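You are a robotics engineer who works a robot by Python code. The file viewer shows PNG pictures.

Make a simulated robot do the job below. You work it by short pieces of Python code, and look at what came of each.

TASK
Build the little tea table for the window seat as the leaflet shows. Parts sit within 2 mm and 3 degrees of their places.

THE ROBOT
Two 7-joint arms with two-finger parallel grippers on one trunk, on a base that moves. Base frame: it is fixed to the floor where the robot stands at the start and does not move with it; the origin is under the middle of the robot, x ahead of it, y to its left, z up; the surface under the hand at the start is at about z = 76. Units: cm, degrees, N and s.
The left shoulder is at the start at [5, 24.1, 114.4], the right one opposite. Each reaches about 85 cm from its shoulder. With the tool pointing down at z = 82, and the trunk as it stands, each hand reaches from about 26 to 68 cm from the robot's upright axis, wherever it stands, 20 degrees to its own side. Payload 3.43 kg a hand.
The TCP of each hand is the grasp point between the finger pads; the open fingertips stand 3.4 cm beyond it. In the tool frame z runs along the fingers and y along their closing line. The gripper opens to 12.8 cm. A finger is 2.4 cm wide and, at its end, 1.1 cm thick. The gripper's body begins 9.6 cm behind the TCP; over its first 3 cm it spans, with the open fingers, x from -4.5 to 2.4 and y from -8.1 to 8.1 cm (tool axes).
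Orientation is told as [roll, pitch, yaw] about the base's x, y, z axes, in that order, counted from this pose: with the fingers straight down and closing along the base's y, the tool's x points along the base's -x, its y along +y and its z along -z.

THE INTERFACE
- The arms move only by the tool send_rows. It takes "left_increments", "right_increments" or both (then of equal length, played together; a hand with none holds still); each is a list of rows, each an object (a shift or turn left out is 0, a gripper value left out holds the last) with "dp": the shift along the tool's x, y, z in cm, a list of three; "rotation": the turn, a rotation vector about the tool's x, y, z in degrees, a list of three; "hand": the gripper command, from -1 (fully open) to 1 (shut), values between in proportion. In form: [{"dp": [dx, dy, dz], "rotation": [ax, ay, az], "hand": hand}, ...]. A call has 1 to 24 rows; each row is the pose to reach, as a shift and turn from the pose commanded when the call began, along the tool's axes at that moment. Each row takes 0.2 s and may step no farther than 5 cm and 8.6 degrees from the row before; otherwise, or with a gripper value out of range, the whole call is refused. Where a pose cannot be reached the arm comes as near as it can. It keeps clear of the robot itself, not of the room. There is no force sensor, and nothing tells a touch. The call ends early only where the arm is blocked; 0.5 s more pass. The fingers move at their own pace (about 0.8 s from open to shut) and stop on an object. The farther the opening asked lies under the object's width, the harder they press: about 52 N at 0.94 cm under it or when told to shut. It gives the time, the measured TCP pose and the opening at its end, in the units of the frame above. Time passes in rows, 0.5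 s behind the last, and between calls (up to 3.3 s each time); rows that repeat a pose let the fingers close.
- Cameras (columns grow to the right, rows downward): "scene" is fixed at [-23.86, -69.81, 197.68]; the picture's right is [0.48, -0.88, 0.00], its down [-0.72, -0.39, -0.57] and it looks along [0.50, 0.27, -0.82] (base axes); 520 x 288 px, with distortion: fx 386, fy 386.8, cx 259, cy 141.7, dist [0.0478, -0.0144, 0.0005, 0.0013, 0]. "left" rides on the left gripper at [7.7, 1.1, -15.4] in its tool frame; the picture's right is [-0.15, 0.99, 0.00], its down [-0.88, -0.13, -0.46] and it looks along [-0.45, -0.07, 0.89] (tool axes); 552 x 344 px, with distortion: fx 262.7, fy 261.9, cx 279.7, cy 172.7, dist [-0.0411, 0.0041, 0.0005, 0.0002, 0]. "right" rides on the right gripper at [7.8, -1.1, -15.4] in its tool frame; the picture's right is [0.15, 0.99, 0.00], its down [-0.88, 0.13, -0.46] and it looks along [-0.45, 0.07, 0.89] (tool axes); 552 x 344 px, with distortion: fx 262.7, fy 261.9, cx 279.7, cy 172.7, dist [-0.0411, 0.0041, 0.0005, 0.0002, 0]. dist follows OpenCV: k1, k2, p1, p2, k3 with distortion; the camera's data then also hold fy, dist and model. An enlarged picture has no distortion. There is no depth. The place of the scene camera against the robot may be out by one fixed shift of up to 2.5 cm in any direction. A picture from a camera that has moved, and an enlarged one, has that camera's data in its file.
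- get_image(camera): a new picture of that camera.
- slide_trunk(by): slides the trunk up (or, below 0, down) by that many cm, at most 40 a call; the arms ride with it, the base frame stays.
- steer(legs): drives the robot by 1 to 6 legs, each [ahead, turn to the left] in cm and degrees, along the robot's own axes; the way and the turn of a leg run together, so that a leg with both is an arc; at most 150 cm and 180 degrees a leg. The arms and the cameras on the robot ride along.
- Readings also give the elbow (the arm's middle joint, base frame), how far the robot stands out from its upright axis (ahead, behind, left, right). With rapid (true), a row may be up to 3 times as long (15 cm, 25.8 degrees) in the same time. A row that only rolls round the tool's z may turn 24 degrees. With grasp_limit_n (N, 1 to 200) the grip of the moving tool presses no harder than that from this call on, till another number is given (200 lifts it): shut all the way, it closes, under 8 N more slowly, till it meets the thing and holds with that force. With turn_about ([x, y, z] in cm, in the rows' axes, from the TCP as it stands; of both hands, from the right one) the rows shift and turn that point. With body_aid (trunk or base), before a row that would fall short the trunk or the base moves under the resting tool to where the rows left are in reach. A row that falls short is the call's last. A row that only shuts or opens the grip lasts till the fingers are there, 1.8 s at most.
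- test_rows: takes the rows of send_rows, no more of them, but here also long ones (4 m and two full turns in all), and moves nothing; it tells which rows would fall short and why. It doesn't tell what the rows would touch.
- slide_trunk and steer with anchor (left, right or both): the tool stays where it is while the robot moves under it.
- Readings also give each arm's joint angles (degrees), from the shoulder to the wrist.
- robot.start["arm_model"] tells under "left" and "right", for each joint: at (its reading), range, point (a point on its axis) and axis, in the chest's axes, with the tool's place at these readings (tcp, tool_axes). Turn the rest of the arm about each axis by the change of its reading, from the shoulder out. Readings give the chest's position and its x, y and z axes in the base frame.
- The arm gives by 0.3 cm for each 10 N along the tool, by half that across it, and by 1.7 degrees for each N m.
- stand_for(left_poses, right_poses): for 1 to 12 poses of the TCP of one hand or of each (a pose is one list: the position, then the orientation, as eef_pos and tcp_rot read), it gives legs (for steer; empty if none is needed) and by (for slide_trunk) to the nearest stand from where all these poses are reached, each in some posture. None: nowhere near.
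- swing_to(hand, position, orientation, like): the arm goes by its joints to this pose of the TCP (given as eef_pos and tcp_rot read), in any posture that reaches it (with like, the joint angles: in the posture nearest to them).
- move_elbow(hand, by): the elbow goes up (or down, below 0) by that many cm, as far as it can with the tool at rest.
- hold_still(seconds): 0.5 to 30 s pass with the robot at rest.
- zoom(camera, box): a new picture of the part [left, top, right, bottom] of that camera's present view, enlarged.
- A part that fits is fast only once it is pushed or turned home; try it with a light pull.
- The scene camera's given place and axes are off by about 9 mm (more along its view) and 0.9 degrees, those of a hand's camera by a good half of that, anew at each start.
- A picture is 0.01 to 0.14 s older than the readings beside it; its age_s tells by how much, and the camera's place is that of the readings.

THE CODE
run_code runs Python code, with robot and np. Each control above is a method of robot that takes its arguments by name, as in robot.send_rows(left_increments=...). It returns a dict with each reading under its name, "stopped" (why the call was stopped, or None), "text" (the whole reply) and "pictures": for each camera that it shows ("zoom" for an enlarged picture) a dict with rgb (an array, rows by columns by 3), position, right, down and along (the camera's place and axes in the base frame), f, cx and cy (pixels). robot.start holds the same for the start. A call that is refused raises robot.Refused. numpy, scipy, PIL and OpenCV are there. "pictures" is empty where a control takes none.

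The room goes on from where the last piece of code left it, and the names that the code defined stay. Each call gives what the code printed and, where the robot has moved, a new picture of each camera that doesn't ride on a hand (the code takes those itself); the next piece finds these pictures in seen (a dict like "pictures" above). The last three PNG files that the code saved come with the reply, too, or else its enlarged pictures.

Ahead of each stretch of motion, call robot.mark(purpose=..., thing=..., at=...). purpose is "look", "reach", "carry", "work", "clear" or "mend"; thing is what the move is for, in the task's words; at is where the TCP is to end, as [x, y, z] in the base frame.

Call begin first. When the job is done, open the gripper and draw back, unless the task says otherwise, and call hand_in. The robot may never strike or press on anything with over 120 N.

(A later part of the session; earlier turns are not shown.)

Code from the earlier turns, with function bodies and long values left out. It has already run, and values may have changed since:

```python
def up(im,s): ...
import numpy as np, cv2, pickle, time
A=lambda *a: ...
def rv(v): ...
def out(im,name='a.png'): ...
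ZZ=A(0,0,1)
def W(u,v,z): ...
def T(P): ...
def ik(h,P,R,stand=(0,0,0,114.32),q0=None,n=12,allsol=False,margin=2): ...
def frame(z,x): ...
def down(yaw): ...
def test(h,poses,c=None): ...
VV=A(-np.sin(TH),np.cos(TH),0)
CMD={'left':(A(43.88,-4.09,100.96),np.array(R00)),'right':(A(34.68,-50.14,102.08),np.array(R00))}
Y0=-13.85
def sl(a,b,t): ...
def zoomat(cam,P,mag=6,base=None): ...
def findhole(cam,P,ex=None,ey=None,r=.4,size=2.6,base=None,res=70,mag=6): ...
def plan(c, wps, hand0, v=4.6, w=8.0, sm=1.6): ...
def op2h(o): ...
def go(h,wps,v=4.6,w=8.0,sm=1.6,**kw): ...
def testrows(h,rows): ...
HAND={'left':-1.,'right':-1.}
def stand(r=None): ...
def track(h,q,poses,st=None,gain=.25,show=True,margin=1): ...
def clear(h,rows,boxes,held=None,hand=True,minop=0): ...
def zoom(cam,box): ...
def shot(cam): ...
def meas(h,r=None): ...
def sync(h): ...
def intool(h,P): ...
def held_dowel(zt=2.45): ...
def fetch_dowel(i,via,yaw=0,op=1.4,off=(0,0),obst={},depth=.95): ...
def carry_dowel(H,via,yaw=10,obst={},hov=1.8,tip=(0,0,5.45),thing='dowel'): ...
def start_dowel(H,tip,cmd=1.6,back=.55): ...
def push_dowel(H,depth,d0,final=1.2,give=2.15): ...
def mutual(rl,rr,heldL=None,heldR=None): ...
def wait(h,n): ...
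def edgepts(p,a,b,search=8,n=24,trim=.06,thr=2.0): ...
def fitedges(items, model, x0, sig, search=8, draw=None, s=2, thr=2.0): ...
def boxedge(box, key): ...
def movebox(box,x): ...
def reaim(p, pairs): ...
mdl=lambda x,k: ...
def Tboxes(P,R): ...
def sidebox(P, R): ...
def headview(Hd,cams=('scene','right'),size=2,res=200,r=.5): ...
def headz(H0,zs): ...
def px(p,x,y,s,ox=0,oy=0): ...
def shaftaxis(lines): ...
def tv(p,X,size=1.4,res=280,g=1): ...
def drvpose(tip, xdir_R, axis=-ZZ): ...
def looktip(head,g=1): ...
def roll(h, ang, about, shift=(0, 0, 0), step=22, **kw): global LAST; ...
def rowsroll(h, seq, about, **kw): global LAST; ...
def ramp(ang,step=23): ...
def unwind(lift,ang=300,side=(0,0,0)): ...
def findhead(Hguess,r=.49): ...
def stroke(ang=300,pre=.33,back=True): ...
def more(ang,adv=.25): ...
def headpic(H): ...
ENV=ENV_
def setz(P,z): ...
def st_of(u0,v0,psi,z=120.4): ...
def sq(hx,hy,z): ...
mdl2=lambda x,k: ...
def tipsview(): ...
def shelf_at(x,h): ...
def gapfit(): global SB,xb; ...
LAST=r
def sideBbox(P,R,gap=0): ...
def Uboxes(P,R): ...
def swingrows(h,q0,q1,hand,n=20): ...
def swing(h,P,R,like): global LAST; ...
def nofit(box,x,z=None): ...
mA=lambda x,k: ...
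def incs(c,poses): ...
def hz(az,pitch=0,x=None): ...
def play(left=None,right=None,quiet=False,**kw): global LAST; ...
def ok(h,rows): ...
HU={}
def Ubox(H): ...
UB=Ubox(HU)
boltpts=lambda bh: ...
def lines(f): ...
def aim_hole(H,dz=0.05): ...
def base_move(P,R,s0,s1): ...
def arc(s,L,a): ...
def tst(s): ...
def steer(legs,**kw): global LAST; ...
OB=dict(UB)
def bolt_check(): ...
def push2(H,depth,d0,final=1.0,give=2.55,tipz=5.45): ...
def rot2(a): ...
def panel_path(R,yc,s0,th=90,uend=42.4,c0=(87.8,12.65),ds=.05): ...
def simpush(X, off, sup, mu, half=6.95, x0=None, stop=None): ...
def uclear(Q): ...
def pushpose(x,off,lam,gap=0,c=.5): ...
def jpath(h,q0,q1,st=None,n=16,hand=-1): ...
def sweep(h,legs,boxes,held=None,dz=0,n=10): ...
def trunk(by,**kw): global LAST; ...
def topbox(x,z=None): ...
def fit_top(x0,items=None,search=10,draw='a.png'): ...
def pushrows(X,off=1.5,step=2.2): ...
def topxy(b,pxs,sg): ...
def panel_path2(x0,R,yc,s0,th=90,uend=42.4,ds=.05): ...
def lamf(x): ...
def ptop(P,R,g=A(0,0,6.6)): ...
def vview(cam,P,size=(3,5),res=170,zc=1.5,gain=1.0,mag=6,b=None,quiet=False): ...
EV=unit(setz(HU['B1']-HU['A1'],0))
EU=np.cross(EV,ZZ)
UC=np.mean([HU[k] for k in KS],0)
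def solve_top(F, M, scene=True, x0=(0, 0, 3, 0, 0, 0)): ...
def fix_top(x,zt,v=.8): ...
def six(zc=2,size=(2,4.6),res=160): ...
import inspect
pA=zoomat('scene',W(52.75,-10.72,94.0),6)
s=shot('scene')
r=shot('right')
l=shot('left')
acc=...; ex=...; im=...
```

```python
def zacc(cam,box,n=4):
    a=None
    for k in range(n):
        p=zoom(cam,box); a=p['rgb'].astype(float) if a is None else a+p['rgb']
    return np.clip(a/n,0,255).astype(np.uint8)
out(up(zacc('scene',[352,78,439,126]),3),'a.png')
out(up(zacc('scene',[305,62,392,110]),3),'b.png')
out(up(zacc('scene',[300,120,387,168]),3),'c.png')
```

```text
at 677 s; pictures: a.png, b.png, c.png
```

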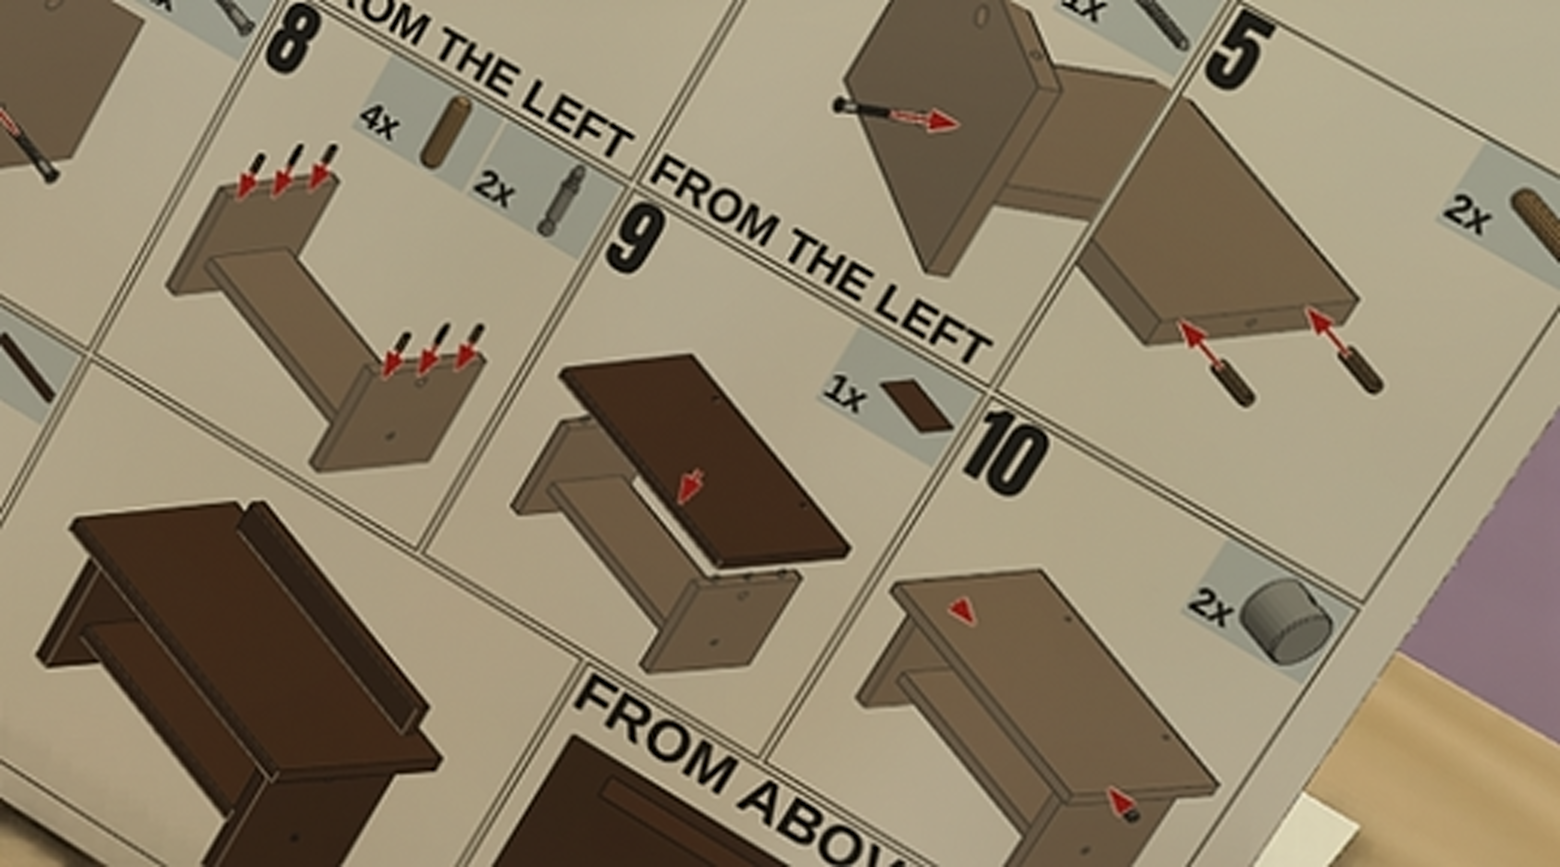

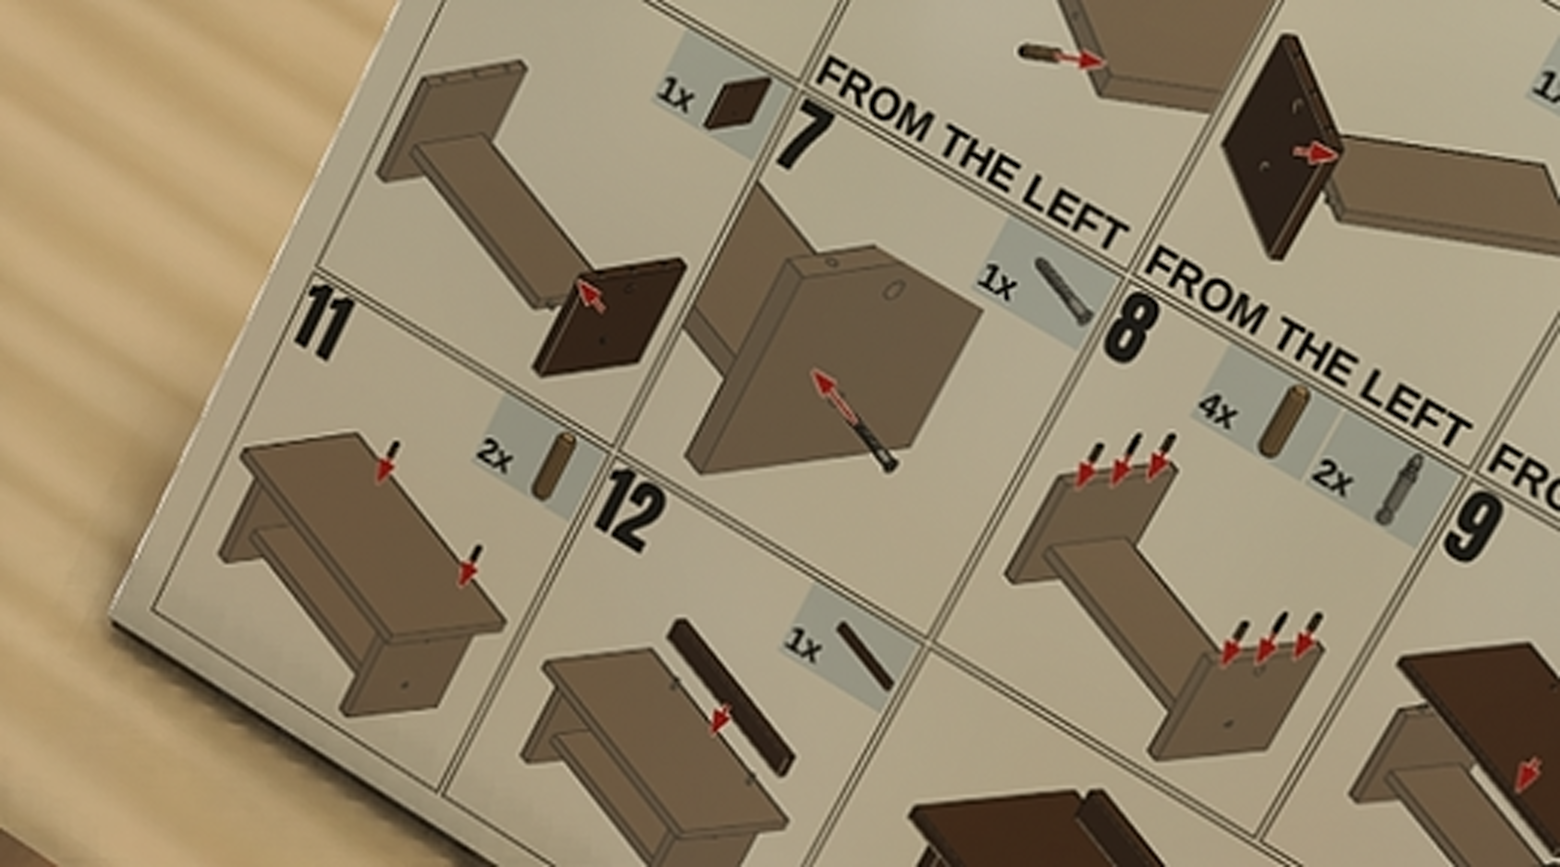

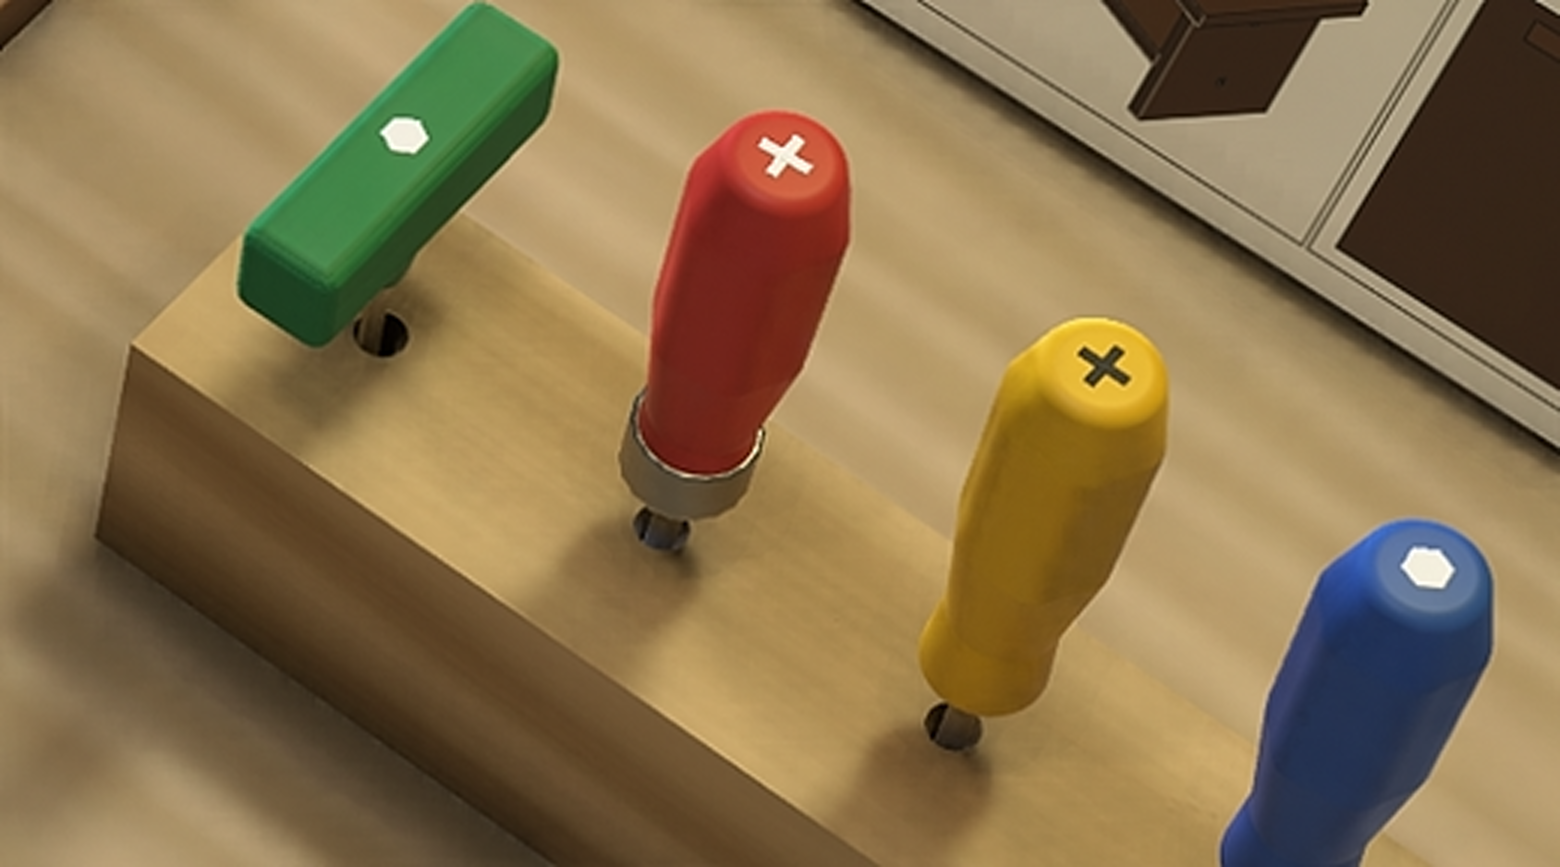

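```python
Pb=setz(HU['B1'],95.5)
acc=None
for k in range(4):
    im,ex=vview('right',Pb,size=(4,6),res=130,zc=1.8,gain=2.0,quiet=(k>0))
    acc=im.astype(float) if acc is None else acc+im
out(np.clip(acc/4,0,255).astype(np.uint8),'a.png')
for f in [plan,play,go,ok,testrows,clear,mutual,ptop,hz,track,jpath,swing,sync,meas]:
    print('##',f.__name__); lines(f)
```

```text
right right of picture = [ 0.88 -0.47  0.  ] elev -24.6
## plan
4 A c 0 BUILD_L1 =P, c 1 BUILD_L1 =Rs, hand0 BUILD_L1 =H 0.0 BUILD_L1 =t
5 wps =x
6 x 0 P -1 A x 0 =p, x 1 Rs -1 x 1 =R
7 len x 2 bool(>) x 2 x 2 H -1 =hd len x 3 bool(>) x 3 v =k
8 max np linalg norm|self p, P -1 - k / np linalg norm|self vr R, Rs -1 T @ w / 0.001 =dt
9 P append|self p Rs append|self R H append|self hd t append|self t -1 dt +
10 0 ('Slerp',) =Slerp
11 Slerp t Rot from_matrix|self Rs =sp np array|self P =P max 1 int np ceil|self t -1 sm + 0.3 - =n BUILD_L0 =rows
12 range 1 n 1 + =i
13 n t -1 sm + bool(>=) np clip|self i t -1 sm + * n / np linspace|self 0 sm 9 - 0 t -1 np clip|self i t -1 sm + * n / np linspace|self 0 sm 9 - 0 t -1 =ts
14 np array|self range 3 k BUILD_L0 =k np interp|self ts t, P None None k BUILD_T2 mean|self =k =p sp ts mean|self as_matrix|self =R =k
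15 rows append|self p, R float np interp|self ts 0 t, H BUILD_T3
16 P -1 Rs -1 H -1 BUILD_T3 rows -1 =STORE_SNone rows
## play
4 'left' left BUILD_T2 'right' right BUILD_T2 BUILD_T2 h x =h, x x h list x =d =h =x max <code object <genexpr> at 0x7f d values|self =n =x =h
5 d =h, d h d, h -1 BUILD_L1 n len d, h - * += =STORE_SNone
6 int np ceil|self n 24 / =k range k 1 + i BUILD_L0 =i int round i, n * k / =cuts =i =i
7 zip cuts, cuts 1 None =a, b
8 robot send_rows () d h =h, h '_increments' + incs CMD h d, h a, b =h kw =r, r =LAST =h
9 d h key =h, r =key, key startswith|self h ' hand out of reach' + h int re search 'row (\\d+)' str r, key group|self 1 =short =h =key =key =h
10 short a min short values|self + b =e
11 d =h
12 A d, h e 1 - 0 d, h e 1 - 1 BUILD_T2 CMD h =STORE_SNone
13 d, h e 1 - 2 d, h e 1 - 2 HAND h =STORE_SNone
14 h, short sync h
15 r 'stopped' short
16 print 'STOPPED' r 'stopped' short, r key BUILD_L0 =key 'out of reach' key r, key =key report r, d RuntimeError 'stopped' =key
17 quiet report r d
18 r
## go
36 play () h plan CMD h wps HAND h v, w sm kw
## ok
20 testrows h, rows =t
21 t startswith|self 'every row' print h, t
22 t startswith|self 'every row'
## testrows
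42 max 1 int np ceil|self len rows 23 / =k, rows k 1 - None k =rs
43 len rows k % rs, rows -1 BUILD_L1 + =rs
44 test h, rs a BUILD_L0 =a, a 0 a 1 BUILD_T2 =a =a
## clear
18 =res None =prev
19 enumerate rows =i, x
20 max minop 1 x 2 - 6.4 * =o, hand handpts h, o np zeros|self (0, 3) =X
21 held np vstack|self X, held BUILD_L2 =X
22 prev x 0 x 1 BUILD_T2 BUILD_L1 x 0 prev 0 + 2 / sl prev 1 x 1 0.5 BUILD_T2 x 0 x 1 BUILD_T2 BUILD_L2 =P, R
23 X, R T @ P + =Y
24 boxes items|self =k =b
25 bdist Y b min|self =d
26 k, res d res, k 0 bool(<) round float d 2 i BUILD_T2 res, k =STORE_SNone
27 x =prev
28 res items|self k v =k =v v 0 8 bool(<) k v =v =k =v =k
## mutual
19 0 ('cKDTree',) =cKDTree
20 max len rl len rr =n (99, 0) =best
21 range n =i
22 rl min i len rl 1 - =a, rr min i len rr 1 - =b
23 handpts 'left' max 0 1 a 2 - 6.4 * =X handpts 'right' max 0 1 b 2 - 6.4 * =Y
24 heldL np vstack|self X, heldL BUILD_L2 =X
25 heldR np vstack|self Y, heldR BUILD_L2 =Y
26 cKDTree X, a 1 T @ a 0 + query|self Y, b 1 T @ b 0 + 0 min|self =d
27 d, best 0 bool(<) round d 1 i BUILD_T2 =best
28 best
## ptop
4 P, R g @ + R np array|self BUILD_L0 (1, 0, 0) BUILD_L0 (0, 0, 1) BUILD_L0 (0, -1, 0.0) BUILD_L3 @ A 20 12.52 0.9 BUILD_T3
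## hz
8 np cos|self np radians|self pitch np cos|self np radians|self az UU * np sin|self np radians|self az VV * + * np sin|self np radians|self pitch ZZ * - =z
9 frame z, x x ZZ UNARY_NNone
## track
6 st stand =st rv 0 0 st 2 BUILD_L3 =Rb A AM h 'range' =rg, rg None None 0 BUILD_T2 margin + rg None None 1 BUILD_T2 margin - =hi, lo rg mean|self 1 =mid, rg None None 1 BUILD_T2 rg None None 0 BUILD_T2 - 2 / =half A q =q BUILD_L0 =res
7 fk h, q =p, r_ p, r_ BUILD_T2 =cur
8 poses =X
9 Rb T A X 0 A st 0 st 1 st 3 - @ =Pl Rb T X 1 @ =Rl
10 int max np linalg norm|self Pl cur 0 - 2 / np linalg norm|self vr Rl cur 1 T @ 4 / 1 + =n
11 list np arange|self 1 n 1 + n / BUILD_L0 (1, 1, 1) + =s
12 cur 0 Pl cur 0 - s * + =Pt sl cur 1 Rl s =Rt
13 range 3 =it
14 fk h, q True =p, r_ =pts =axs np r_ Pt p - np radians|self vr Rt r_ T @ 30 * BUILD_T2 =e
15 np array|self zip axs pts a c BUILD_L0 =a =c np r_ np cross|self a p c - a 30 * BUILD_T2 =c =a T =J =c =a
16 J T np linalg inv|self J J T @ 1 np eye|self 6 * + @ =Ji q, mid - half / =x
17 np degrees|self Ji e @ np eye|self 7 np linalg pinv|self J J @ - gain UNARY_NNone 10 * x 5 ** * @ it 0 == * + =dq
18 np clip|self q dq min 1 15 max 1e-09 abs dq max|self / * + lo, hi =q
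19 fk h, q True =p, r_ =pts =axs Pl Rl BUILD_T2 =cur np linalg norm|self np r_ Pl p - np radians|self vr Rl r_ T @ 30 * BUILD_T2 =er res append|self q copy|self er BUILD_T2
20 show print np round|self T X 0 astype|self int np round|self q astype|self int 'elb' np round|self pts 3 astype|self int er 0.3 bool(<) '' 'ERR ' er '.1f'
21 res
## jpath
2 st stand =st rv 0 0 st 2 BUILD_L3 =Rb A st 0 st 1 st 3 =o BUILD_L0 =rows
3 np linspace|self 0 1 n =t
4 fk h A q0 1 t - * A q1 t * + =p, R rows append|self o, Rb p @ + Rb, R @ hand BUILD_T3
5 rows
## swing
8 robot swing_to|self h, P a BUILD_L0 =a float a =a R2rpy R a BUILD_L0 =a float a =a like a BUILD_L0 =a float a =a ('hand', 'position', 'orientat =r, r =LAST A P R BUILD_T2 CMD h =STORE_SNone =a =a =a
9 r 'stopped' print 'STOPPED' r 'stopped'
10 report r, h BUILD_L1 r
## sync
15 meas h CMD h =STORE_SNone
## meas
12 r LAST =r toolpose h robot get_image|self h ('camera',) 'pictures' h =P, R P A r, h '_eef_pos' + + 2 / sl R rpy2R r, h '_tcp_rot' + 0.5 BUILD_T2
at 677 s; pictures: a.png
```

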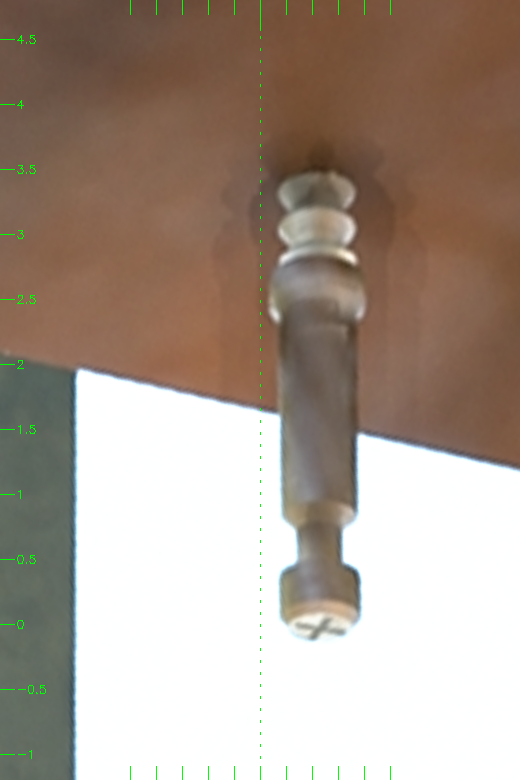

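```python
for f in [ik,st_of,stand,tst,steer,sweep,arc,drvpose,roll,rowsroll,ramp,stroke,unwind,findhead,findhole,base_move]:
    print('##',f.__name__); lines(f)
print(stand(),tst(stand()))
print(list(ENV.keys()))
```

```text
## ik
11 rv 0 0 stand 2 BUILD_L3 =Rb, Rb T A P A stand 0 stand 1 stand 3 - @ =Pl, Rb T R @ =Rl
12 A AM h 'range' =rg, rg None None 0 BUILD_T2 margin + rg None None 1 BUILD_T2 margin - =hi, lo np random default_rng|self 0 =rng BUILD_L0 =sols
13 range n =k
14 np clip|self q0 k 0 bool(==) A q0 k 2 bool(<) A AM h 'at' rng uniform|self lo, hi lo, hi =q
15 range 60 =it
16 fk h q True =p =r =pts =axs np r_ Pl p - np radians|self vr Rl r T @ 30 * BUILD_T2 =e
17 np linalg norm|self e 0.03 bool(<)
18 np array|self zip axs pts a c BUILD_L0 =a =c np r_ np cross|self a p c - a 30 * BUILD_T2 =c =a T =J =c =a
19 J T np linalg solve|self J J T @ 0.5 np eye|self 6 * + e @ =dq q lo <= dq 0 < & q hi >= dq 0 > & | =blk
20 blk any|self 0 J None None blk BUILD_T2 =STORE_SNone J T np linalg solve|self J J T @ 0.5 np eye|self 6 * + e @ =dq
21 np degrees|self dq =dq dq min 1 25 max 1e-09 abs dq max|self / *= =dq np clip|self q dq + lo, hi =q
22 np linalg norm|self e 0.1 bool(<)
23 sols append|self q
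24 allsol q
25 allsol sols None
## st_of
5 W u0, v0 0 =o, o 0 o 1 Y0 psi + z BUILD_T4
## stand
3 r LAST =r, r 'robot x, y, heading' =x, y =h, r 'chest axes' =ax, r 'chest position' =c
4 c 0 c 1 np degrees|self np arctan2|self ax 0 1 ax 0 0 c 2 BUILD_T4
## tst
5 np round|self BUILD_L0 T A s 0 s 1 0 None 2 s 2 Y0 - 1
## steer
8 robot steer () 'legs' legs kw =r, r =LAST sync 'left' sync 'right' print 'stopped' r 'stopped' 'stand' tst stand round stand 3 1 'L' np round|self T CMD 'left' 0 1 'R' np round|self T CMD 'right' 0 1 r
## sweep
2 stand =s BUILD_L0 =rows
3 legs =L, a
4 np linspace|self 0 1 n =t, rows append|self BUILD_L0 base_move BUILD_L0 CMD h stand arc s, L t * a, t * HAND h
5 arc s, L a =s
6 dz rows append|self rows -1 0 ZZ dz * + rows -1 1 HAND h BUILD_T3
7 clear h, rows boxes, held
## arc
3 abs a 1e-06 bool(<) L 2 L * np radians|self a / np sin|self np radians|self a 2 / * =c np radians|self s 2 a 2 / + =h
4 s 0 c np cos|self h * + s 1 c np sin|self h * + s 2 a + s 3 BUILD_T4
## drvpose
5 xdir_R =R, R AX @ =a np cross|self a, axis =w rv np degrees|self w R @ =R A tip R TIP @ - R BUILD_T2
## roll
5 CMD h =P, R int np ceil|self abs ang step / 1 + =n np ones|self n =w 0.5 w 0 =STORE_SNone w -1 =STORE_SNone np cumsum|self w w sum|self / =s, R T A shift @ =dp
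6 s k a BUILD_L0 =k, dp k * a BUILD_L0 =a float a =a 0.0 0.0 float ang, k * BUILD_L3 ('dp', 'rotation') =rows =k =a =a =a =k
7 robot send_rows () h '_increments' + rows 'turn_about' about a BUILD_L0 =a float a =a kw =r, r =LAST =a
8 R rv 0 0 ang BUILD_L3 @ =R2 P, R A about @ + A shift + R2 A about @ - R2 BUILD_T2 CMD h =STORE_SNone
9 r 'stopped' print 'STOPPED' r 'stopped' report r, h BUILD_L1 RuntimeError 'stopped'
10 r
## rowsroll
5 CMD h =P, R seq s a_ a BUILD_L0 =s, a_ R T A s @ a BUILD_L0 =a float a =a 0.0 0.0 float a_ BUILD_L3 ('dp', 'rotation') =rows =a_ =s =a =a =a =a_ =s
6 robot send_rows () h '_increments' + rows 'turn_about' about a BUILD_L0 =a float a =a kw =r, r =LAST =a
7 R rv 0 0 seq -1 1 BUILD_L3 @ =R2, P R A about @ + A seq -1 0 + R2 A about @ - R2 BUILD_T2 CMD h =STORE_SNone
8 r 'stopped' print 'STOPPED' r 'stopped' report r, h BUILD_L1 RuntimeError 'stopped'
9 r
## ramp
11 int np ceil|self abs ang step / 1 + =n np ones|self n =w 0.5 w 0 =STORE_SNone w -1 =STORE_SNone np cumsum|self w w sum|self /
## stroke
4 SC 'head' =hz SC 'H' copy|self =Hg, hz Hg 2 =STORE_SNone
5 findhead Hg =H, rad =e, im CMD 'right' =P, R P, R TIP @ + =tp, H tp - A 1 1 0 * =lat
6 abs rad 0.495 - 0.025 bool(<) e 0.8 bool(<) np linalg norm|self lat 0.35 bool(<) LOAD_ASNone rad, e lat BUILD_T3
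7 H SC 'H' =STORE_SNone tp 2 hz 0.28 - pre - - =dn SC 'adv' ang * 300 / =adv
8 lat ZZ 0.05 * - 0 BUILD_T2 lat ZZ dn * 0.45 * - 0 BUILD_T2 lat ZZ dn * 0.85 * - 0 BUILD_T2 lat ZZ dn * - 0 BUILD_T2 BUILD_L4 ramp ang k BUILD_L0 =k, lat ZZ dn, adv k * + * - ang, k * BUILD_T2 =k + =seq =k
9 rowsroll 'right' seq TIP =r meas 'right' =Pm =Rm SC 'h0' SC 'z0' Pm 2 - - =new vr CMD 'right' 1 T Rm @ 2 =tw
10 print 'lat' np round|self T lat None 2 2 'head' round new 2 'above' round new SC get|self 'surf' 109.03 - 2 'sank' round hz new - 2 'give' round Pm 2 CMD 'right' 0 2 - 2 'twist' round tw 1 'open' r 'right_opening' 'q7' r 'right_joint angles' 6
11 0.6 new * 0.4 hz, adv - * + SC 'head' =STORE_SNone SC 'log' append|self ang new tw BUILD_T3 tw SC 'tw' =STORE_SNone
12 back
13 CMD 'right' 0 CMD 'right' 1 TIP @ + =tp unwind SC 'head' 0.3 + tp 2 - ang, lat UNARY_NNone 0.5 *
14 im
## unwind
13 ZZ lift * =L rowsroll 'right' L 0.5 * 0 BUILD_T2 L 0 BUILD_T2 L 0 BUILD_T2 BUILD_L3 ramp ang k BUILD_L0 =k, L A side k * + ang UNARY_NNone k * BUILD_T2 =k + TIP =k
## findhead
15 zoomat 'right' Hguess =p rect p, Hguess VV UNARY_NNone UU UNARY_NNone 2.4 120 =im, f im astype|self np float32 sum|self 2 =g int r 120 * 1.2 * =k np mgrid k UNARY_NNone k 1 + k UNARY_NNone k 1 + BUILD_T2 =yy, xx np hypot|self xx, yy r 120 * / =rr
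16 rr 0.8 > rr 1 < & =a, rr 1 >= rr 1.2 < & =b, a a sum|self / b, b sum|self / - astype|self np float32 =K cv2 filter2D|self g -1 K =s -1000000000.0 s None k =STORE_SNone s, k UNARY_NNone None =STORE_SNone -1000000000.0 s None None None k BUILD_T2 =STORE_SNone s None None k UNARY_NNone None BUILD_T2 =STORE_SNone np unravel_index|self s argmax|self s shape =y, x
17 circfit im, x y BUILD_T2 r 120 * 5 -1 =c =rad =e im copy|self =im cv2 circle|self im int c 0 16 * int c 1 16 * BUILD_T2 int rad 16 * (0, 255, 0) 1 cv2 LINE_AA 4
18 f c rad 120 / e im BUILD_T4
## findhole
22 ex VV UNARY_NNone ex =ex, ey UU UNARY_NNone ey =ey
23 zoomat cam, P mag, base =p rect p, P ex, ey size, res =im, f im astype|self np float32 sum|self 2 =g
24 int r, res * 1.25 * =k np mgrid k UNARY_NNone k 1 + k UNARY_NNone k 1 + BUILD_T2 =yy, xx np hypot|self xx, yy r, res * / =rr
25 np where|self rr 0.95 < -1.0 rr 0.95 < sum|self / np where|self rr 1.25 < 1.0 rr 0.95 >= rr 1.25 < & sum|self / 0 astype|self np float32 =K
26 cv2 filter2D|self g -1 K =s -1000000000.0 s None k =STORE_SNone s k UNARY_NNone None =STORE_SNone -1000000000.0 s None None None k BUILD_T2 =STORE_SNone s None None k UNARY_NNone None BUILD_T2 =STORE_SNone np unravel_index|self s argmax|self s shape =y =x
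27 circfit im x y BUILD_T2 r, res * 8 =c =rad =e im copy|self =im cv2 circle|self im int c 0 16 * int c 1 16 * BUILD_T2 int rad 16 * (0, 255, 0) 1 cv2 LINE_AA 4
28 f c =Q A p 'position' =o dict Q o unit Q o - BUILD_T2 rad res / e im, p ('P', 'ray', 'r', 'e', 'im', '
## base_move
6 rv 0 0 s1 2 s0 2 - BUILD_L3 =Q, Q A P A s0 0 s0 1 0 - @ A s1 0 s1 1 0 + Q, R @ BUILD_T2
(-1.51, 0.04, np.float64(-9.027136986495247), 123.1) [-1.5 -0.3  4.8]
['table', 'rack', 'drivers', 'Tkey', 'leaflet', 'tray', 'rail', 'top']
at 677 s; pictures: none, as the robot has not moved
```

```python
PA=setz(HU['A1'],95.95); PB=setz(HU['B1'],95.95)
def shw(h,P,R,st):
    s=A([st[0],st[1],st[3]])+rv([0,0,st[2]])@A([5,24.1 if h=='left' else -24.1,0])
    return np.linalg.norm(P-R[:,2]*23.6-s)
Rflip=frame(EU,-EV)
posesR={'pinchA':(setz(HU['A1'],94.5)-EV*3,hz(88.65,0,ZZ)),
'layV':(PA+ZZ*3.45,frame(-ZZ,EV)),
'regrip':(PA-EV*7+ZZ*.3,hz(88.65,0,ZZ)),
'red':(W(66.6,-45.1,89.5),down(Y0)),
'redup':(W(66.6,-45.1,112),down(Y0)),
'drvA':(PA+ZZ*17,down(Y0)),
'drvB':(PB+ZZ*17,down(Y0))}
for s_ in [(-1.5,-0.3,4.8),(4,-2,25),(4,0,15),(6,0,15),(8,0,10),(8,2,15),(10,3,10),(12,2,5)]:
    st=st_of(*s_,z=123.1)
    print(s_,{k:int(shw('right',*v,st)) for k,v in posesR.items()},'L rest',int(shw('left',setz(CMD['left'][0],95.05),Rflip,st)),'L up',int(shw('left',setz(CMD['left'][0],110),Rflip,st)))
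print(LAST['left_joint angles'],LAST['right_joint angles'],LAST['left_opening'])
```

```text
(-1.5, -0.3, 4.8) {'pinchA': 56, 'layV': 49, 'regrip': 56, 'red': 65, 'redup': 65, 'drvA': 50, 'drvB': 68} L rest 40 L up 32
(4, -2, 25) {'pinchA': 46, 'layV': 35, 'regrip': 47, 'red': 54, 'redup': 54, 'drvA': 38, 'drvB': 57} L rest 42 L up 33
(4, 0, 15) {'pinchA': 49, 'layV': 39, 'regrip': 49, 'red': 57, 'redup': 57, 'drvA': 41, 'drvB': 60} L rest 40 L up 32
(6, 0, 15) {'pinchA': 47, 'layV': 37, 'regrip': 48, 'red': 55, 'redup': 56, 'drvA': 39, 'drvB': 58} L rest 39 L up 30
(8, 0, 10) {'pinchA': 47, 'layV': 37, 'regrip': 47, 'red': 55, 'redup': 55, 'drvA': 39, 'drvB': 59} L rest 37 L up 28
(8, 2, 15) {'pinchA': 47, 'layV': 34, 'regrip': 47, 'red': 54, 'redup': 55, 'drvA': 37, 'drvB': 56} L rest 39 L up 30
(10, 3, 10) {'pinchA': 47, 'layV': 34, 'regrip': 47, 'red': 54, 'redup': 55, 'drvA': 37, 'drvB': 56} L rest 38 L up 28
(12, 2, 5) {'pinchA': 46, 'layV': 35, 'regrip': 46, 'red': 53, 'redup': 54, 'drvA': 37, 'drvB': 57} L rest 36 L up 26
[24.9, 20.2, -69.8, 110.4, -56.2, -66.8, -9.6] [19.2, 38.6, -73.9, 94.7, -88.8, -36.9, 128.3] 1.81
at 677 s; pictures: none, as the robot has not moved
```

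```python
s0=stand(); s1=arc(s0,7.5,13); print(tst(s1))
qL=LAST['left_joint angles']; qR=LAST['right_joint angles']
PL,RL=CMD['left']
print('left flips')
for sg in (1,-1):
    print('sign',sg)
    poses=[(PL+ZZ*10,RL)]+[(PL+ZZ*10,RL@rv([0,0,sg*a])) for a in (60,120,180)]+[(setz(PL,95.05),RL@rv([0,0,sg*180]))]
    res=track('left',qL,poses,s1)
for k,(P,R) in posesR.items():
    sols=ik('right',P,R,s1,n=30,allsol=True)
    print(k,len(sols),[np.round(s).astype(int).tolist() for s in sols[:4]])
```

```text
[ 5.9  1.1 17.8]
left flips
sign 1
[ 49   6 110] [ 28   7 -75 124 -47 -74 -32] elb [ 20  26 -27] 
[ 49   6 110] [ 42   9 -85 124 -42 -84 -81] elb [ 26  27 -23] 
[ 49   6 110] [  56    9  -95  124  -35  -93 -130] elb [ 31  27 -17] 
[ 49   6 110] [  77    5 -110  124  -21 -104 -170] elb [35 25 -7] 
[49  6 95] [  64    1 -126  104  -34  -99 -155] elb [ 32  23 -15] 
sign -1
[ 49   6 110] [ 28   7 -75 124 -47 -74 -32] elb [ 20  26 -27] 
[ 49   6 110] [ 12   1 -64 124 -51 -61  16] elb [ 12  23 -30] 
[ 49   6 110] [ -2  -7 -56 124 -52 -48  64] elb [  5  19 -31] 
[ 49   6 110] [-14 -17 -49 124 -49 -36 108] elb [ -1  14 -29] 
[49  6 95] [-32 -22 -27 104 -63   7 117] elb [ -8  12 -25] ERR 4.3
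pinchA 16 [[-9, 41, 8, 85, 133, -80, 82], [-9, 41, 8, 85, 133, -80, 82], [12, 73, -50, 85, 1, 67, -130], [7, 9, 42, 85, -85, 113, -83]]
layV 14 [[55, 50, -46, 115, 76, -112, 163], [55, 50, -46, 115, 76, -112, 163], [95, 59, -97, 115, -88, 87, -14], [55, 50, -47, 115, -104, 112, -17]]
regrip 15 [[-12, 47, 11, 84, 139, -83, 81], [-12, 47, 11, 84, 139, -83, 81], [10, 78, -49, 84, 4, 72, -131], [5, 16, 42, 84, -78, 113, -81]]
red 16 [[37, 60, -18, 57, 58, -95, -2], [37, 60, -18, 57, 58, -95, -2], [92, 19, 116, 57, -107, -69, -55], [-64, 124, 7, 57, -36, 55, 170]]
redup 16 [[94, 69, -67, 55, 75, -112, 1], [94, 69, -67, 55, 75, -112, 1], [111, 17, 94, 55, -112, -93, -53], [113, 17, 99, 55, -117, -91, -52]]
drvA 12 [[98, 55, -75, 110, 102, -109, 75], [98, 55, -75, 110, 102, -109, 75], [92, 54, -67, 110, -80, 113, -104], [92, 54, -67, 110, -80, 113, -104]]
drvB 11 [[99, -8, -76, 49, 89, -105, 76], [99, -8, -76, 49, 89, -105, 76], [99, -8, -75, 49, -93, 106, -104], [101, -7, -80, 50, -87, 104, -104]]
at 677 s; pictures: none, as the robot has not moved
```

```python
print(type(UB),list(UB.keys()) if isinstance(UB,dict) else len(UB), list(OB.keys()))
Pr,Rr=CMD['right']
P1=Pr-Rr[:,2]*11+ZZ*1.5+VV*1.2
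print(T(P1))
# wanted after the base move
Pw=setz(HU['A1'],95.2)-EV*13; Rw=hz(88.65)
Pb_,Rb_=base_move(Pw,Rw,s1,s0); print(T(Pb_),T(Rb_[:,2]))
rr=plan(CMD['right'],[(P1,Rr,1,3.5),(W(36,-17,91),hz(52),0.9),(Pb_,Rb_,op2h(2.2))],1)
rl=plan(CMD['left'],[(PL+ZZ*8,RL,1,1.2)],1)
BX=dict(OB); BX.update({k:v for k,v in ENV.items() if k!='top'}); BX['top']=ptop(PL,RL,A([0,0,3.9]))
print(len(rr),clear('right',rr,BX),mutual(rl,rr),ok('right',rr),ok('left',rl))
res=track('right',qR,[(r[0],r[1]) for r in rr[3::4]]+[rr[-1][:2]],s0)
```

```text
<class 'dict'> ['A', 'B', 'sh'] ['A', 'B', 'sh', 'pinsA', 'pinsB']
[37.731 -8.541 86.405]
[ 38.313 -35.023  95.2  ] [0.248 0.969 0.   ]
right right hand would fall short: row 7, 8, 9, 10, 11 (row 7: joint 3, 7 at its end (1 is at the shoulder); short by 0.4 cm and 1.0 degrees; another posture of the arm reaches the last pose; with body_aid the robot looks for a place from which the rows are in reach)
11 {'A': (1.23, 0), 'sh': (0.93, 0), 'pinsA': (6.26, 0), 'table': (4.03, 0), 'rail': (7.85, 0), 'top': (7.16, 6)} (np.float64(5.7), 0) False True
[38 -9 87] [ 11  55 -77 111 -96 -44 131] elb [  9 -48 -19] 
[ 37 -25  93] [  48   82 -108   98 -146  -61  171] elb [  9 -55  -5] ERR 13.8
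[ 38 -35  95] [  77   77 -136   73 -154  -88  171] elb [ 13 -54  -3] ERR 22.2
at 677 s; pictures: scene
```

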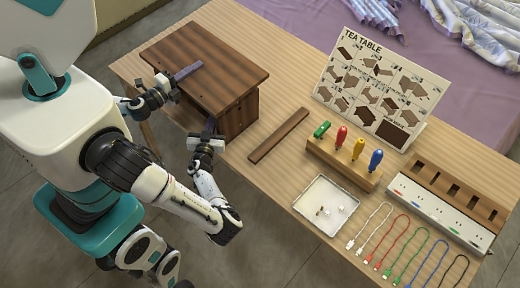

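```python
AZ=45
Rk=hz(AZ); Pk=setz(HU['A1'],94.5)-Rk[:,2]*3.0
Pw=Pk-Rk[:,2]*11+ZZ*1.0
Pb_,Rb_=base_move(Pw,Rk,s1,s0); print(T(Pb_),T(Rb_[:,2]))
rr=plan(CMD['right'],[(P1,Rr,1,3.5),(Pb_,Rb_,op2h(2.0))],1)
print(len(rr),clear('right',rr,BX),mutual(rl,rr),ok('right',rr))
res=track('right',qR,[(r[0],r[1]) for r in rr[3::3]]+[rr[-1][:2]],s0)
q=res[-1][0]
RV=frame(-ZZ,-EV)
res=track('right',q,[(Pk,Rk),(Pk+ZZ*4,Rk),(Pk+ZZ*6-VV*7,sl(Rk,RV,.33)),(Pk+ZZ*8-VV*10,sl(Rk,RV,.66)),(PA+ZZ*8-EV*10,RV),(PA+ZZ*3.45-EV*2,RV),(PA+ZZ*6-EV*8,hz(88.65,45)),(PA-EV*8+ZZ*.3,hz(88.65)),(PA+ZZ*8-EV*4,hz(88.65,45)),(PA+ZZ*6,RV)],s1)
```

```text
[ 29.664 -29.848  95.5  ] [0.848 0.53  0.   ]
10 {'A': (1.23, 0), 'sh': (0.93, 0), 'pinsA': (6.27, 0), 'table': (4.05, 0), 'rail': (7.85, 0)} (np.float64(5.7), 0) True
[ 38 -10  87] [  9  54 -76 112 -93 -46 127] elb [  8 -48 -19] 
[ 33 -21  92] [   2   78  -79  121 -105  -59  143] elb [  6 -54  -8] 
[ 30 -30  96] [  -3   93  -82  121 -112  -74  156] elb [  5 -55   0] 
[ 30 -30  96] [  -3   93  -82  121 -112  -74  156] elb [  5 -55   0] 
[ 51 -13  94] [   7   82  -72  120 -102  -54  152] elb [  6 -55  -6] 
[ 51 -13  98] [  8  88 -71 127 -98 -53 150] elb [  6 -55  -3] 
[ 51 -20 100] [  -7  125  -52  132 -105  -37  171] elb [  8 -50  16] ERR 1.8
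[ 51 -23 102] [ -22  146  -42  132 -111  -39  171] elb [ 16 -43  23] ERR 10.5
[ 53 -21 104] [ -20  146  -26  134 -117  -29  171] elb [ 15 -42  23] ERR 27.0
[ 53 -13  99] [ -28  146  -12  131 -107  -17  171] elb [ 19 -42  21] ERR 23.0
[ 53 -19 102] [ -39  146  -39  115 -117  -65  171] elb [ 22 -42  18] ERR 11.4
[ 53 -19  96] [ -65  137  -18   86 -113 -105  171] elb [ 26 -46   8] ERR 18.7
[ 53 -15 104] [ -34  146  -33  120 -116  -59  171] elb [ 20 -42  20] ERR 13.4
[ 53 -11 102] [ -22  146  -10  132 -108  -19  171] elb [ 17 -42  23] ERR 26.5
at 677 s; pictures: scene
```

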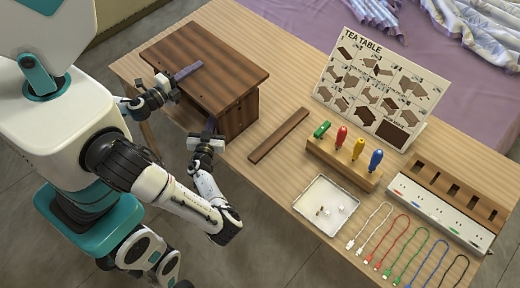

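```python
Rk=hz(88.65); Pk=setz(HU['A1'],94.5)-Rk[:,2]*3.0
Pw=Pk-Rk[:,2]*5+ZZ*2.0
seqV=[(Pk,Rk),(Pk+ZZ*4,Rk),(Pk+ZZ*7-VV*6,sl(Rk,RV,.5)),(PA+ZZ*8-EV*8,RV),(PA+ZZ*3.45-EV*2,RV),(PA+ZZ*6-EV*8,hz(88.65,45)),(PA-EV*8+ZZ*.3,hz(88.65)),(PA+ZZ*8-EV*4,hz(88.65,45)),(PA+ZZ*6,RV),(PA+ZZ*6,RV@rv([0,0,90]))]
for q0 in ([10,60,-25,85,-30,75,80],[-9,41,8,85,133,-80,-98]):
    q=ik('right',Pw,Rk,s1,q0=q0); print(np.round(q))
    res=track('right',q,seqV,s1)
```

```text
[-13.  67. -12.  83. -14.  75.  63.]
[ 53 -14  94] [ -6  61 -17  85 -19  69  64] elb [  5 -51 -16] 
[ 53 -14  98] [-10  67 -13  92 -15  66  66] elb [  5 -52 -13] 
[ 53 -20 102] [-45  80  42 110 -58  67 113] elb [  3 -55  -4] 
[ 53 -19 104] [-40 115  40 118 -75  79 152] elb [ 15 -52  10] 
[ 53 -13  99] [-49 129  39 117 -74  65 160] elb [ 21 -48  12] 
[ 53 -19 102] [-35  78  34 112 -60  68 117] elb [  3 -55  -5] 
[ 53 -19  96] [-14  52   7  82 -34  81  77] elb [  2 -49 -19] 
[ 53 -15 104] [-32  86  29 115 -57  61 122] elb [  6 -55  -2] 
[ 53 -11 102] [-40 139  30 115 -62  58 156] elb [ 22 -44  17] 
[ 53 -11 102] [-27 146  -5 119  10  29 171] elb [ 19 -42  22] ERR 17.0
[-12.  45.  14.  83. 138. -86. -97.]
[ 53 -14  94] [ -9  40   9  85 132 -81 -97] elb [  3 -44 -24] 
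[ 53 -14  98] [-10  41  13  92 133 -79 -90] elb [  3 -45 -23] 
[ 53 -20 102] [-21  70  26 110 113 -77 -61] elb [  3 -54 -10] 
[ 53 -19 104] [-29 123  24 118 112 -69 -32] elb [ 15 -50  15] 
[ 53 -13  99] [-44 134  30 117 111 -58 -23] elb [ 22 -46  15] 
[ 53 -19 102] [-25  75  28 112 116 -72 -61] elb [  3 -54  -7] 
[ 53 -19  96] [-11  43  15  82 135 -87 -96] elb [  3 -46 -22] 
[ 53 -15 104] [-10  78  13 115 115 -69 -53] elb [  6 -55  -6] 
[ 53 -11 102] [  60   51  -48  115   80 -113  -16] elb [ 24 -47  -9] 
[ 53 -11 102] [  68   54  -58  115   84 -107   75] elb [ 23 -48  -6]
at 677 s; pictures: none, as the robot has not moved
```

```python
def back(P,R): return base_move(P,R,s1,s0)
for pit,azm,Pm_ in [(60,50,W(46,-22,101)),(70,50,W(46,-22,101)),(60,35,W(46,-22,99)),(50,45,W(46,-22,97)),(75,30,W(47,-22,100))]:
    Pm,Rm=back(Pm_,hz(azm,pit))
    rr=plan(CMD['right'],[(P1,Rr,1,3.5),(Pm,Rm,op2h(2.0))],1)
    r2=plan((Pm,Rm),[back(Pw+ZZ*2-VV*2,hz(80,25)),back(Pw,Rk),back(Pk,Rk)],op2h(2.0))
    print(pit,azm,np.round(T(Pm),1),len(rr),clear('right',rr,BX),testrows('right',rr+r2)[:200])
    res=track('right',qR,[(r[0],r[1]) for r in (rr+r2)[3::4]]+[r2[-1][:2]],s0)
```

```text
60 50 [ 32.4 -31.9 101. ] 12 {'A': (1.23, 0), 'sh': (0.92, 0), 'pinsA': (6.25, 0), 'table': (4.02, 0), 'rail': (7.84, 0), 'top': (7.4, 7)} right hand would fall short: row 4, 5, 6, 7 (row 4: joint 4 at its end (1 is at the shoulder); short by 0.5 cm and 1.0 degrees; another posture of the arm reaches the last pose; with body_aid the robo
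[38 -9 87] [  9  54 -75 114 -88 -43 123] elb [  9 -48 -19] 
[ 35 -22  95] [ 17  98 -68 143 -29 -25  95] elb [  5 -55   3] ERR 2.3
[ 32 -32 101] [  2 142 -42 143   8   6  91] elb [  5 -44  24] 
[ 36 -32 100] [ 18 118 -57 125  -1  26  74] elb [  2 -52  13] 
[ 39 -31  98] [ 27  93 -67  97   5  58  52] elb [  6 -55   0] 
[ 41 -25  94] [ 26  75 -68  85   8  67  45] elb [ 10 -54  -9] 
[ 41 -25  94] [ 26  75 -68  85   8  67  45] elb [ 10 -54  -9] 
70 50 [ 32.4 -31.9 101. ] 13 {'A': (1.23, 0), 'sh': (0.93, 0), 'pinsA': (6.28, 0), 'table': (4.06, 0), 'rail': (7.85, 0), 'top': (7.61, 7)} right hand would fall short: row 5, 6, 7 (row 5: joint 4 at its end (1 is at the shoulder); short by 6.9 cm and 16.0 degrees; another posture of the arm reaches the last pose; with body_aid the robot 
[38 -9 87] [  9  55 -75 114 -88 -43 123] elb [  9 -48 -19] 
[ 35 -20  94] [ 20  93 -70 143 -17 -29  83] elb [  6 -55   0] ERR 2.2
[ 33 -31 100] [-11 146 -32 143  45  10  65] elb [ 11 -42  24] ERR 5.8
[ 35 -32 100] [ -7 141 -40 134  33  19  59] elb [  9 -45  23] 
[ 38 -32  99] [ -7 112 -41 110  20  45  46] elb [  8 -53  10] 
[ 40 -29  96] [ -4  75 -30  85  -3  71  54] elb [  6 -54  -9] 
[ 41 -25  94] [  1  68 -32  85  -8  67  56] elb [  7 -52 -13] 
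60 35 [ 32.4 -31.9  99. ] 12 {'A': (1.23, 0), 'sh': (0.93, 0), 'pinsA': (6.27, 0), 'table': (4.04, 0), 'rail': (7.85, 0)} right hand would fall short: row 4, 5, 6, 7 (row 4: joint 4 at its end (1 is at the shoulder); short by 1.3 cm and 3.0 degrees; another posture of the arm reaches the last pose; with body_aid the robo
[38 -9 87] [  9  54 -75 114 -88 -44 123] elb [  8 -48 -19] 
[ 35 -22  94] [ 14  94 -69 143 -28 -37  96] elb [  6 -55   0] ERR 3.9
[ 32 -32  99] [  3 136 -41 143  27 -11  82] elb [  5 -46  22] ERR 5.9
[ 35 -32  99] [ 15 122 -57 132  13  14  68] elb [  2 -51  15] 
[ 39 -32  98] [ 19 100 -59 104   4  50  56] elb [  5 -55   4] 
[ 40 -27  95] [ 19  76 -60  85   6  69  47] elb [  9 -54  -8] 
[ 41 -25  94] [ 20  74 -60  85   5  67  47] elb [  9 -53  -9] 
50 45 [ 32.4 -31.9  97. ] 11 {'A': (1.23, 0), 'sh': (0.91, 0), 'pinsA': (6.22, 0), 'table': (3.98, 0), 'rail': (7.84, 0)} every row is in reach
[38 -9 87] [  9  54 -75 113 -89 -44 124] elb [  9 -48 -20] 
[ 34 -24  93] [ 12  99 -69 143 -47 -28 112] elb [  5 -55   3] 
[ 33 -32  97] [ 18 123 -64 142 -38  -3 120] elb [  1 -51  15] 
[ 37 -32  98] [ 68 107 -99 116 -22  37  83] elb [ -2 -54   2] 
[ 39 -31  97] [  70   86 -115   89   12   68   44] elb [  8 -55  -2] 
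[ 41 -25  94] [  62   75 -113   85   22   69   35] elb [ 13 -54  -5] 
75 30 [ 33.4 -32.1 100. ] 14 {'A': (1.23, 0), 'sh': (0.93, 0), 'pinsA': (6.26, 0), 'table': (4.04, 0), 'rail': (7.85, 0), 'top': (7.69, 7)} right hand would fall short: row 5, 6, 7, 8, 9 (row 5: joint 4 at its end (1 is at the shoulder); short by 6.1 cm and 16.0 degrees; another posture of the arm reaches the last pose; with body_aid the 
[38 -9 87] [  9  54 -75 114 -88 -44 123] elb [  9 -48 -20] 
[ 36 -19  92] [ 18  84 -70 143 -21 -41  88] elb [  7 -55  -4] ERR 2.1
[ 34 -29  98] [ 28 105 -43 143  70 -52  42] elb [  3 -54   6] ERR 3.1
[ 34 -32 100] [ 30 111 -43 140  88 -48  22] elb [  1 -53   9] 
[ 37 -32  99] [ 52 111 -77 127 129 -30 -52] elb [ -2 -54   6] 
[ 39 -32  98] [  86   99 -117  103  163  -52 -111] elb [  2 -55  -1] ERR 2.8
[ 40 -27  95] [  49   77  -95   77  163  -77 -137] elb [ 11 -54  -6] ERR 21.2
[ 41 -25  94] [  21   74  -61   81  163  -71 -133] elb [ 10 -53  -9] ERR 14.6
at 677 s; pictures: scene
```

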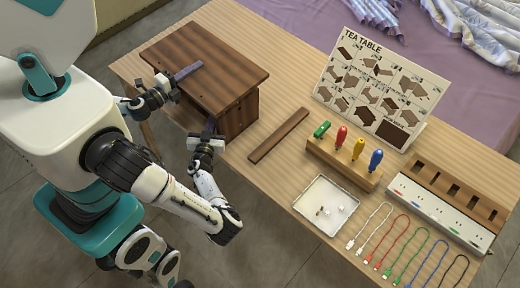

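```python
P1b=P1-Rr[:,2]*2+ZZ*3-VV*2
rr=plan(CMD['right'],[(P1,Rr,1,3.5),(P1b,Rr,op2h(2.0))],1)
q1=track('right',qR,[(P1,Rr),(P1b,Rr)],s0)[-1][0]
Pw2=Pk-Rk[:,2]*9+ZZ*2.5
Pq,Rq=back(Pw2,Rk); print(T(Pq))
BX['top']=ptop(PL+ZZ*8,RL,A([0,0,3.9]))
for q0 in ([10,60,-25,85,-30,75,80],[-9,41,8,85,133,-80,-98]):
    q2=ik('right',Pq,Rq,s0,q0=q0)
    jp=jpath('right',q1,q2,s0,n=12,hand=op2h(2))
    print(np.round(q2),clear('right',jp,BX))
    print(np.round([T(r[0]) for r in jp]).astype(int).tolist())
```

```text
[38 -9 86] [  9  52 -76 111 -93 -45 126] elb [  9 -47 -20] 
[ 36 -12  90] [  7  61 -76 119 -93 -47 127] elb [  7 -50 -16] 
[ 38.563 -34.054  97.   ]
[-16.  70. -10.  78. -11.  82.  61.] {'A': (1.89, 1), 'sh': (5.74, 2), 'pinsA': (6.15, 0), 'table': (-1.48, 4), 'tray': (6.41, 8), 'rail': (4.57, 4)}
[[36, -12, 90], [37, -13, 84], [38, -16, 80], [38, -18, 77], [38, -21, 75], [38, -23, 75], [38, -24, 76], [38, -26, 78], [38, -27, 81], [38, -29, 86], [39, -31, 91], [39, -34, 97]]
[-13.  48.  16.  78. 140. -91. -99.] {'A': (1.49, 1), 'sh': (6.45, 1), 'pinsA': (6.15, 0), 'table': (-1.5, 4), 'tray': (1.48, 5), 'rail': (1.68, 2)}
[[36, -12, 90], [42, -19, 86], [46, -28, 82], [46, -35, 78], [43, -41, 74], [40, -43, 71], [36, -42, 70], [33, -39, 70], [32, -35, 73], [34, -32, 79], [37, -31, 87], [39, -34, 97]]
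at 677 s; pictures: none, as the robot has not moved
```

```python
lines(test)
AZ=38
Rk=hz(AZ); Pk=setz(HU['A1'],94.5)-Rk[:,2]*3.0
Pw=Pk-Rk[:,2]*3+ZZ*1.8
E0=UC-EU*12.5-EV*17; E0=setz(E0,95.95); print(T(E0))
RV=frame(-ZZ,-EU); RH=hz(-1.35)
seq=[(P1,Rr),(W(36,-14,96),Rk),(Pw,Rk),(Pk,Rk),(Pk+ZZ*4,Rk),(W(44,-20,100),hz(10,30)),(W(43,-21,102),hz(0,65)),(W(43,-19,102),RV),(E0+EU*2.8+ZZ*3.45,RV),(E0+EU*1+ZZ*6,hz(-1.35,70)),(E0-EU*5+ZZ*4,hz(-1.35,30)),(E0-EU*6+ZZ*.3,RH),(E0-EU*3.5+ZZ*.3,RH),(E0+ZZ*6,hz(-1.35,30)),(PA+ZZ*8,RV),(PA+ZZ*8,RV@rv([0,0,-100]))]
print(test('right',seq))
res=track('right',qR,seq,s0)
for sg in (1,):
    poses=[(PL+ZZ*10,RL),(PL+ZZ*10,RL@rv([0,0,60])),(PL+ZZ*10,RL@rv([0,0,120])),(setz(PL,106.5),RL@rv([0,0,150])),(setz(PL,102),RL@rv([0,0,168])),(setz(PL,97),RL@rv([0,0,180])),(setz(PL,95.05),RL@rv([0,0,180]))]
    print(test('left',poses)); res=track('left',qL,poses,s0)
```

```text
37 robot test_rows () h '_increments' + incs c CMD h poses 'text'
[ 40.249 -10.899  95.95 ]
right hand would fall short: row 6, 7, 11, 12, 13, 14 (row 6: joint 4 at its end (1 is at the shoulder); short by 1.0 cm and 4.0 degrees; another posture of the arm reaches the last pose; with body_aid the robot looks for a place from which the rows are in reach)
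[38 -9 86] [  9  52 -76 111 -93 -45 126] elb [  9 -47 -20] 
[ 36 -14  96] [  9  73 -74 129 -95 -46 133] elb [  7 -53 -11] 
[ 48 -14  96] [ 22  66 -68 115 -91 -31 143] elb [ 11 -52 -13] 
[ 50 -13  94] [ 24  59 -68 108 -92 -29 143] elb [ 13 -50 -16] 
[ 50 -13  98] [ 25  63 -65 115 -82 -26 135] elb [ 13 -51 -14] 
[ 44 -20 100] [ 38  73 -69 143  -1 -68  81] elb [ 12 -53  -8] ERR 3.3
[ 43 -21 102] [ 62  60 -58 134  61 -97  70] elb [ 21 -50  -7] 
[ 43 -19 102] [  71   48  -62  111   83 -107   65] elb [ 26 -46  -6] 
[ 43 -11  99] [  73   35  -70  107   80 -104   74] elb [ 30 -41  -7] 
[ 41 -11 102] [  78   40  -75  127   66 -102   88] elb [ 30 -42  -5] 
[ 35 -11 100] [  75   26 -116  143    6 -114  120] elb [ 33 -36  -8] ERR 4.8
[ 34 -11  96] [  33   33 -111  127  -68 -113   94] elb [ 19 -40 -23] 
[ 37 -11  96] [  32   35 -105  126  -65 -107   95] elb [ 19 -40 -23] 
[ 40 -11 102] [  38   33  -72  143  -14 -113   73] elb [ 22 -40 -21] ERR 2.2
[ 53 -11 104] [  74   23  -56   80   69 -114   55] elb [ 33 -35  -7] 
[ 53 -11 104] [  85   27  -74   80   83 -103  -42] elb [ 33 -37  -2] 
every row is in reach
[ 49   6 110] [ 31  17 -64 123 -43 -75 -27] elb [ 21  32 -25] 
[ 49   6 110] [ 45  22 -76 123 -38 -84 -77] elb [ 26  34 -21] 
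[ 49   6 110] [  58   23  -89  123  -32  -91 -126] elb [ 30  35 -15] 
[ 49   6 106] [  63   23 -100  119  -32  -93 -146] elb [ 31  34 -14] 
[ 49   6 102] [  64   21 -108  114  -34  -94 -155] elb [ 31  33 -14] 
[49  6 97] [  62   18 -114  106  -36  -94 -159] elb [ 31  32 -15] 
[49  6 95] [  60   17 -115  103  -38  -94 -157] elb [ 31  32 -16]
at 677 s; pictures: scene
```

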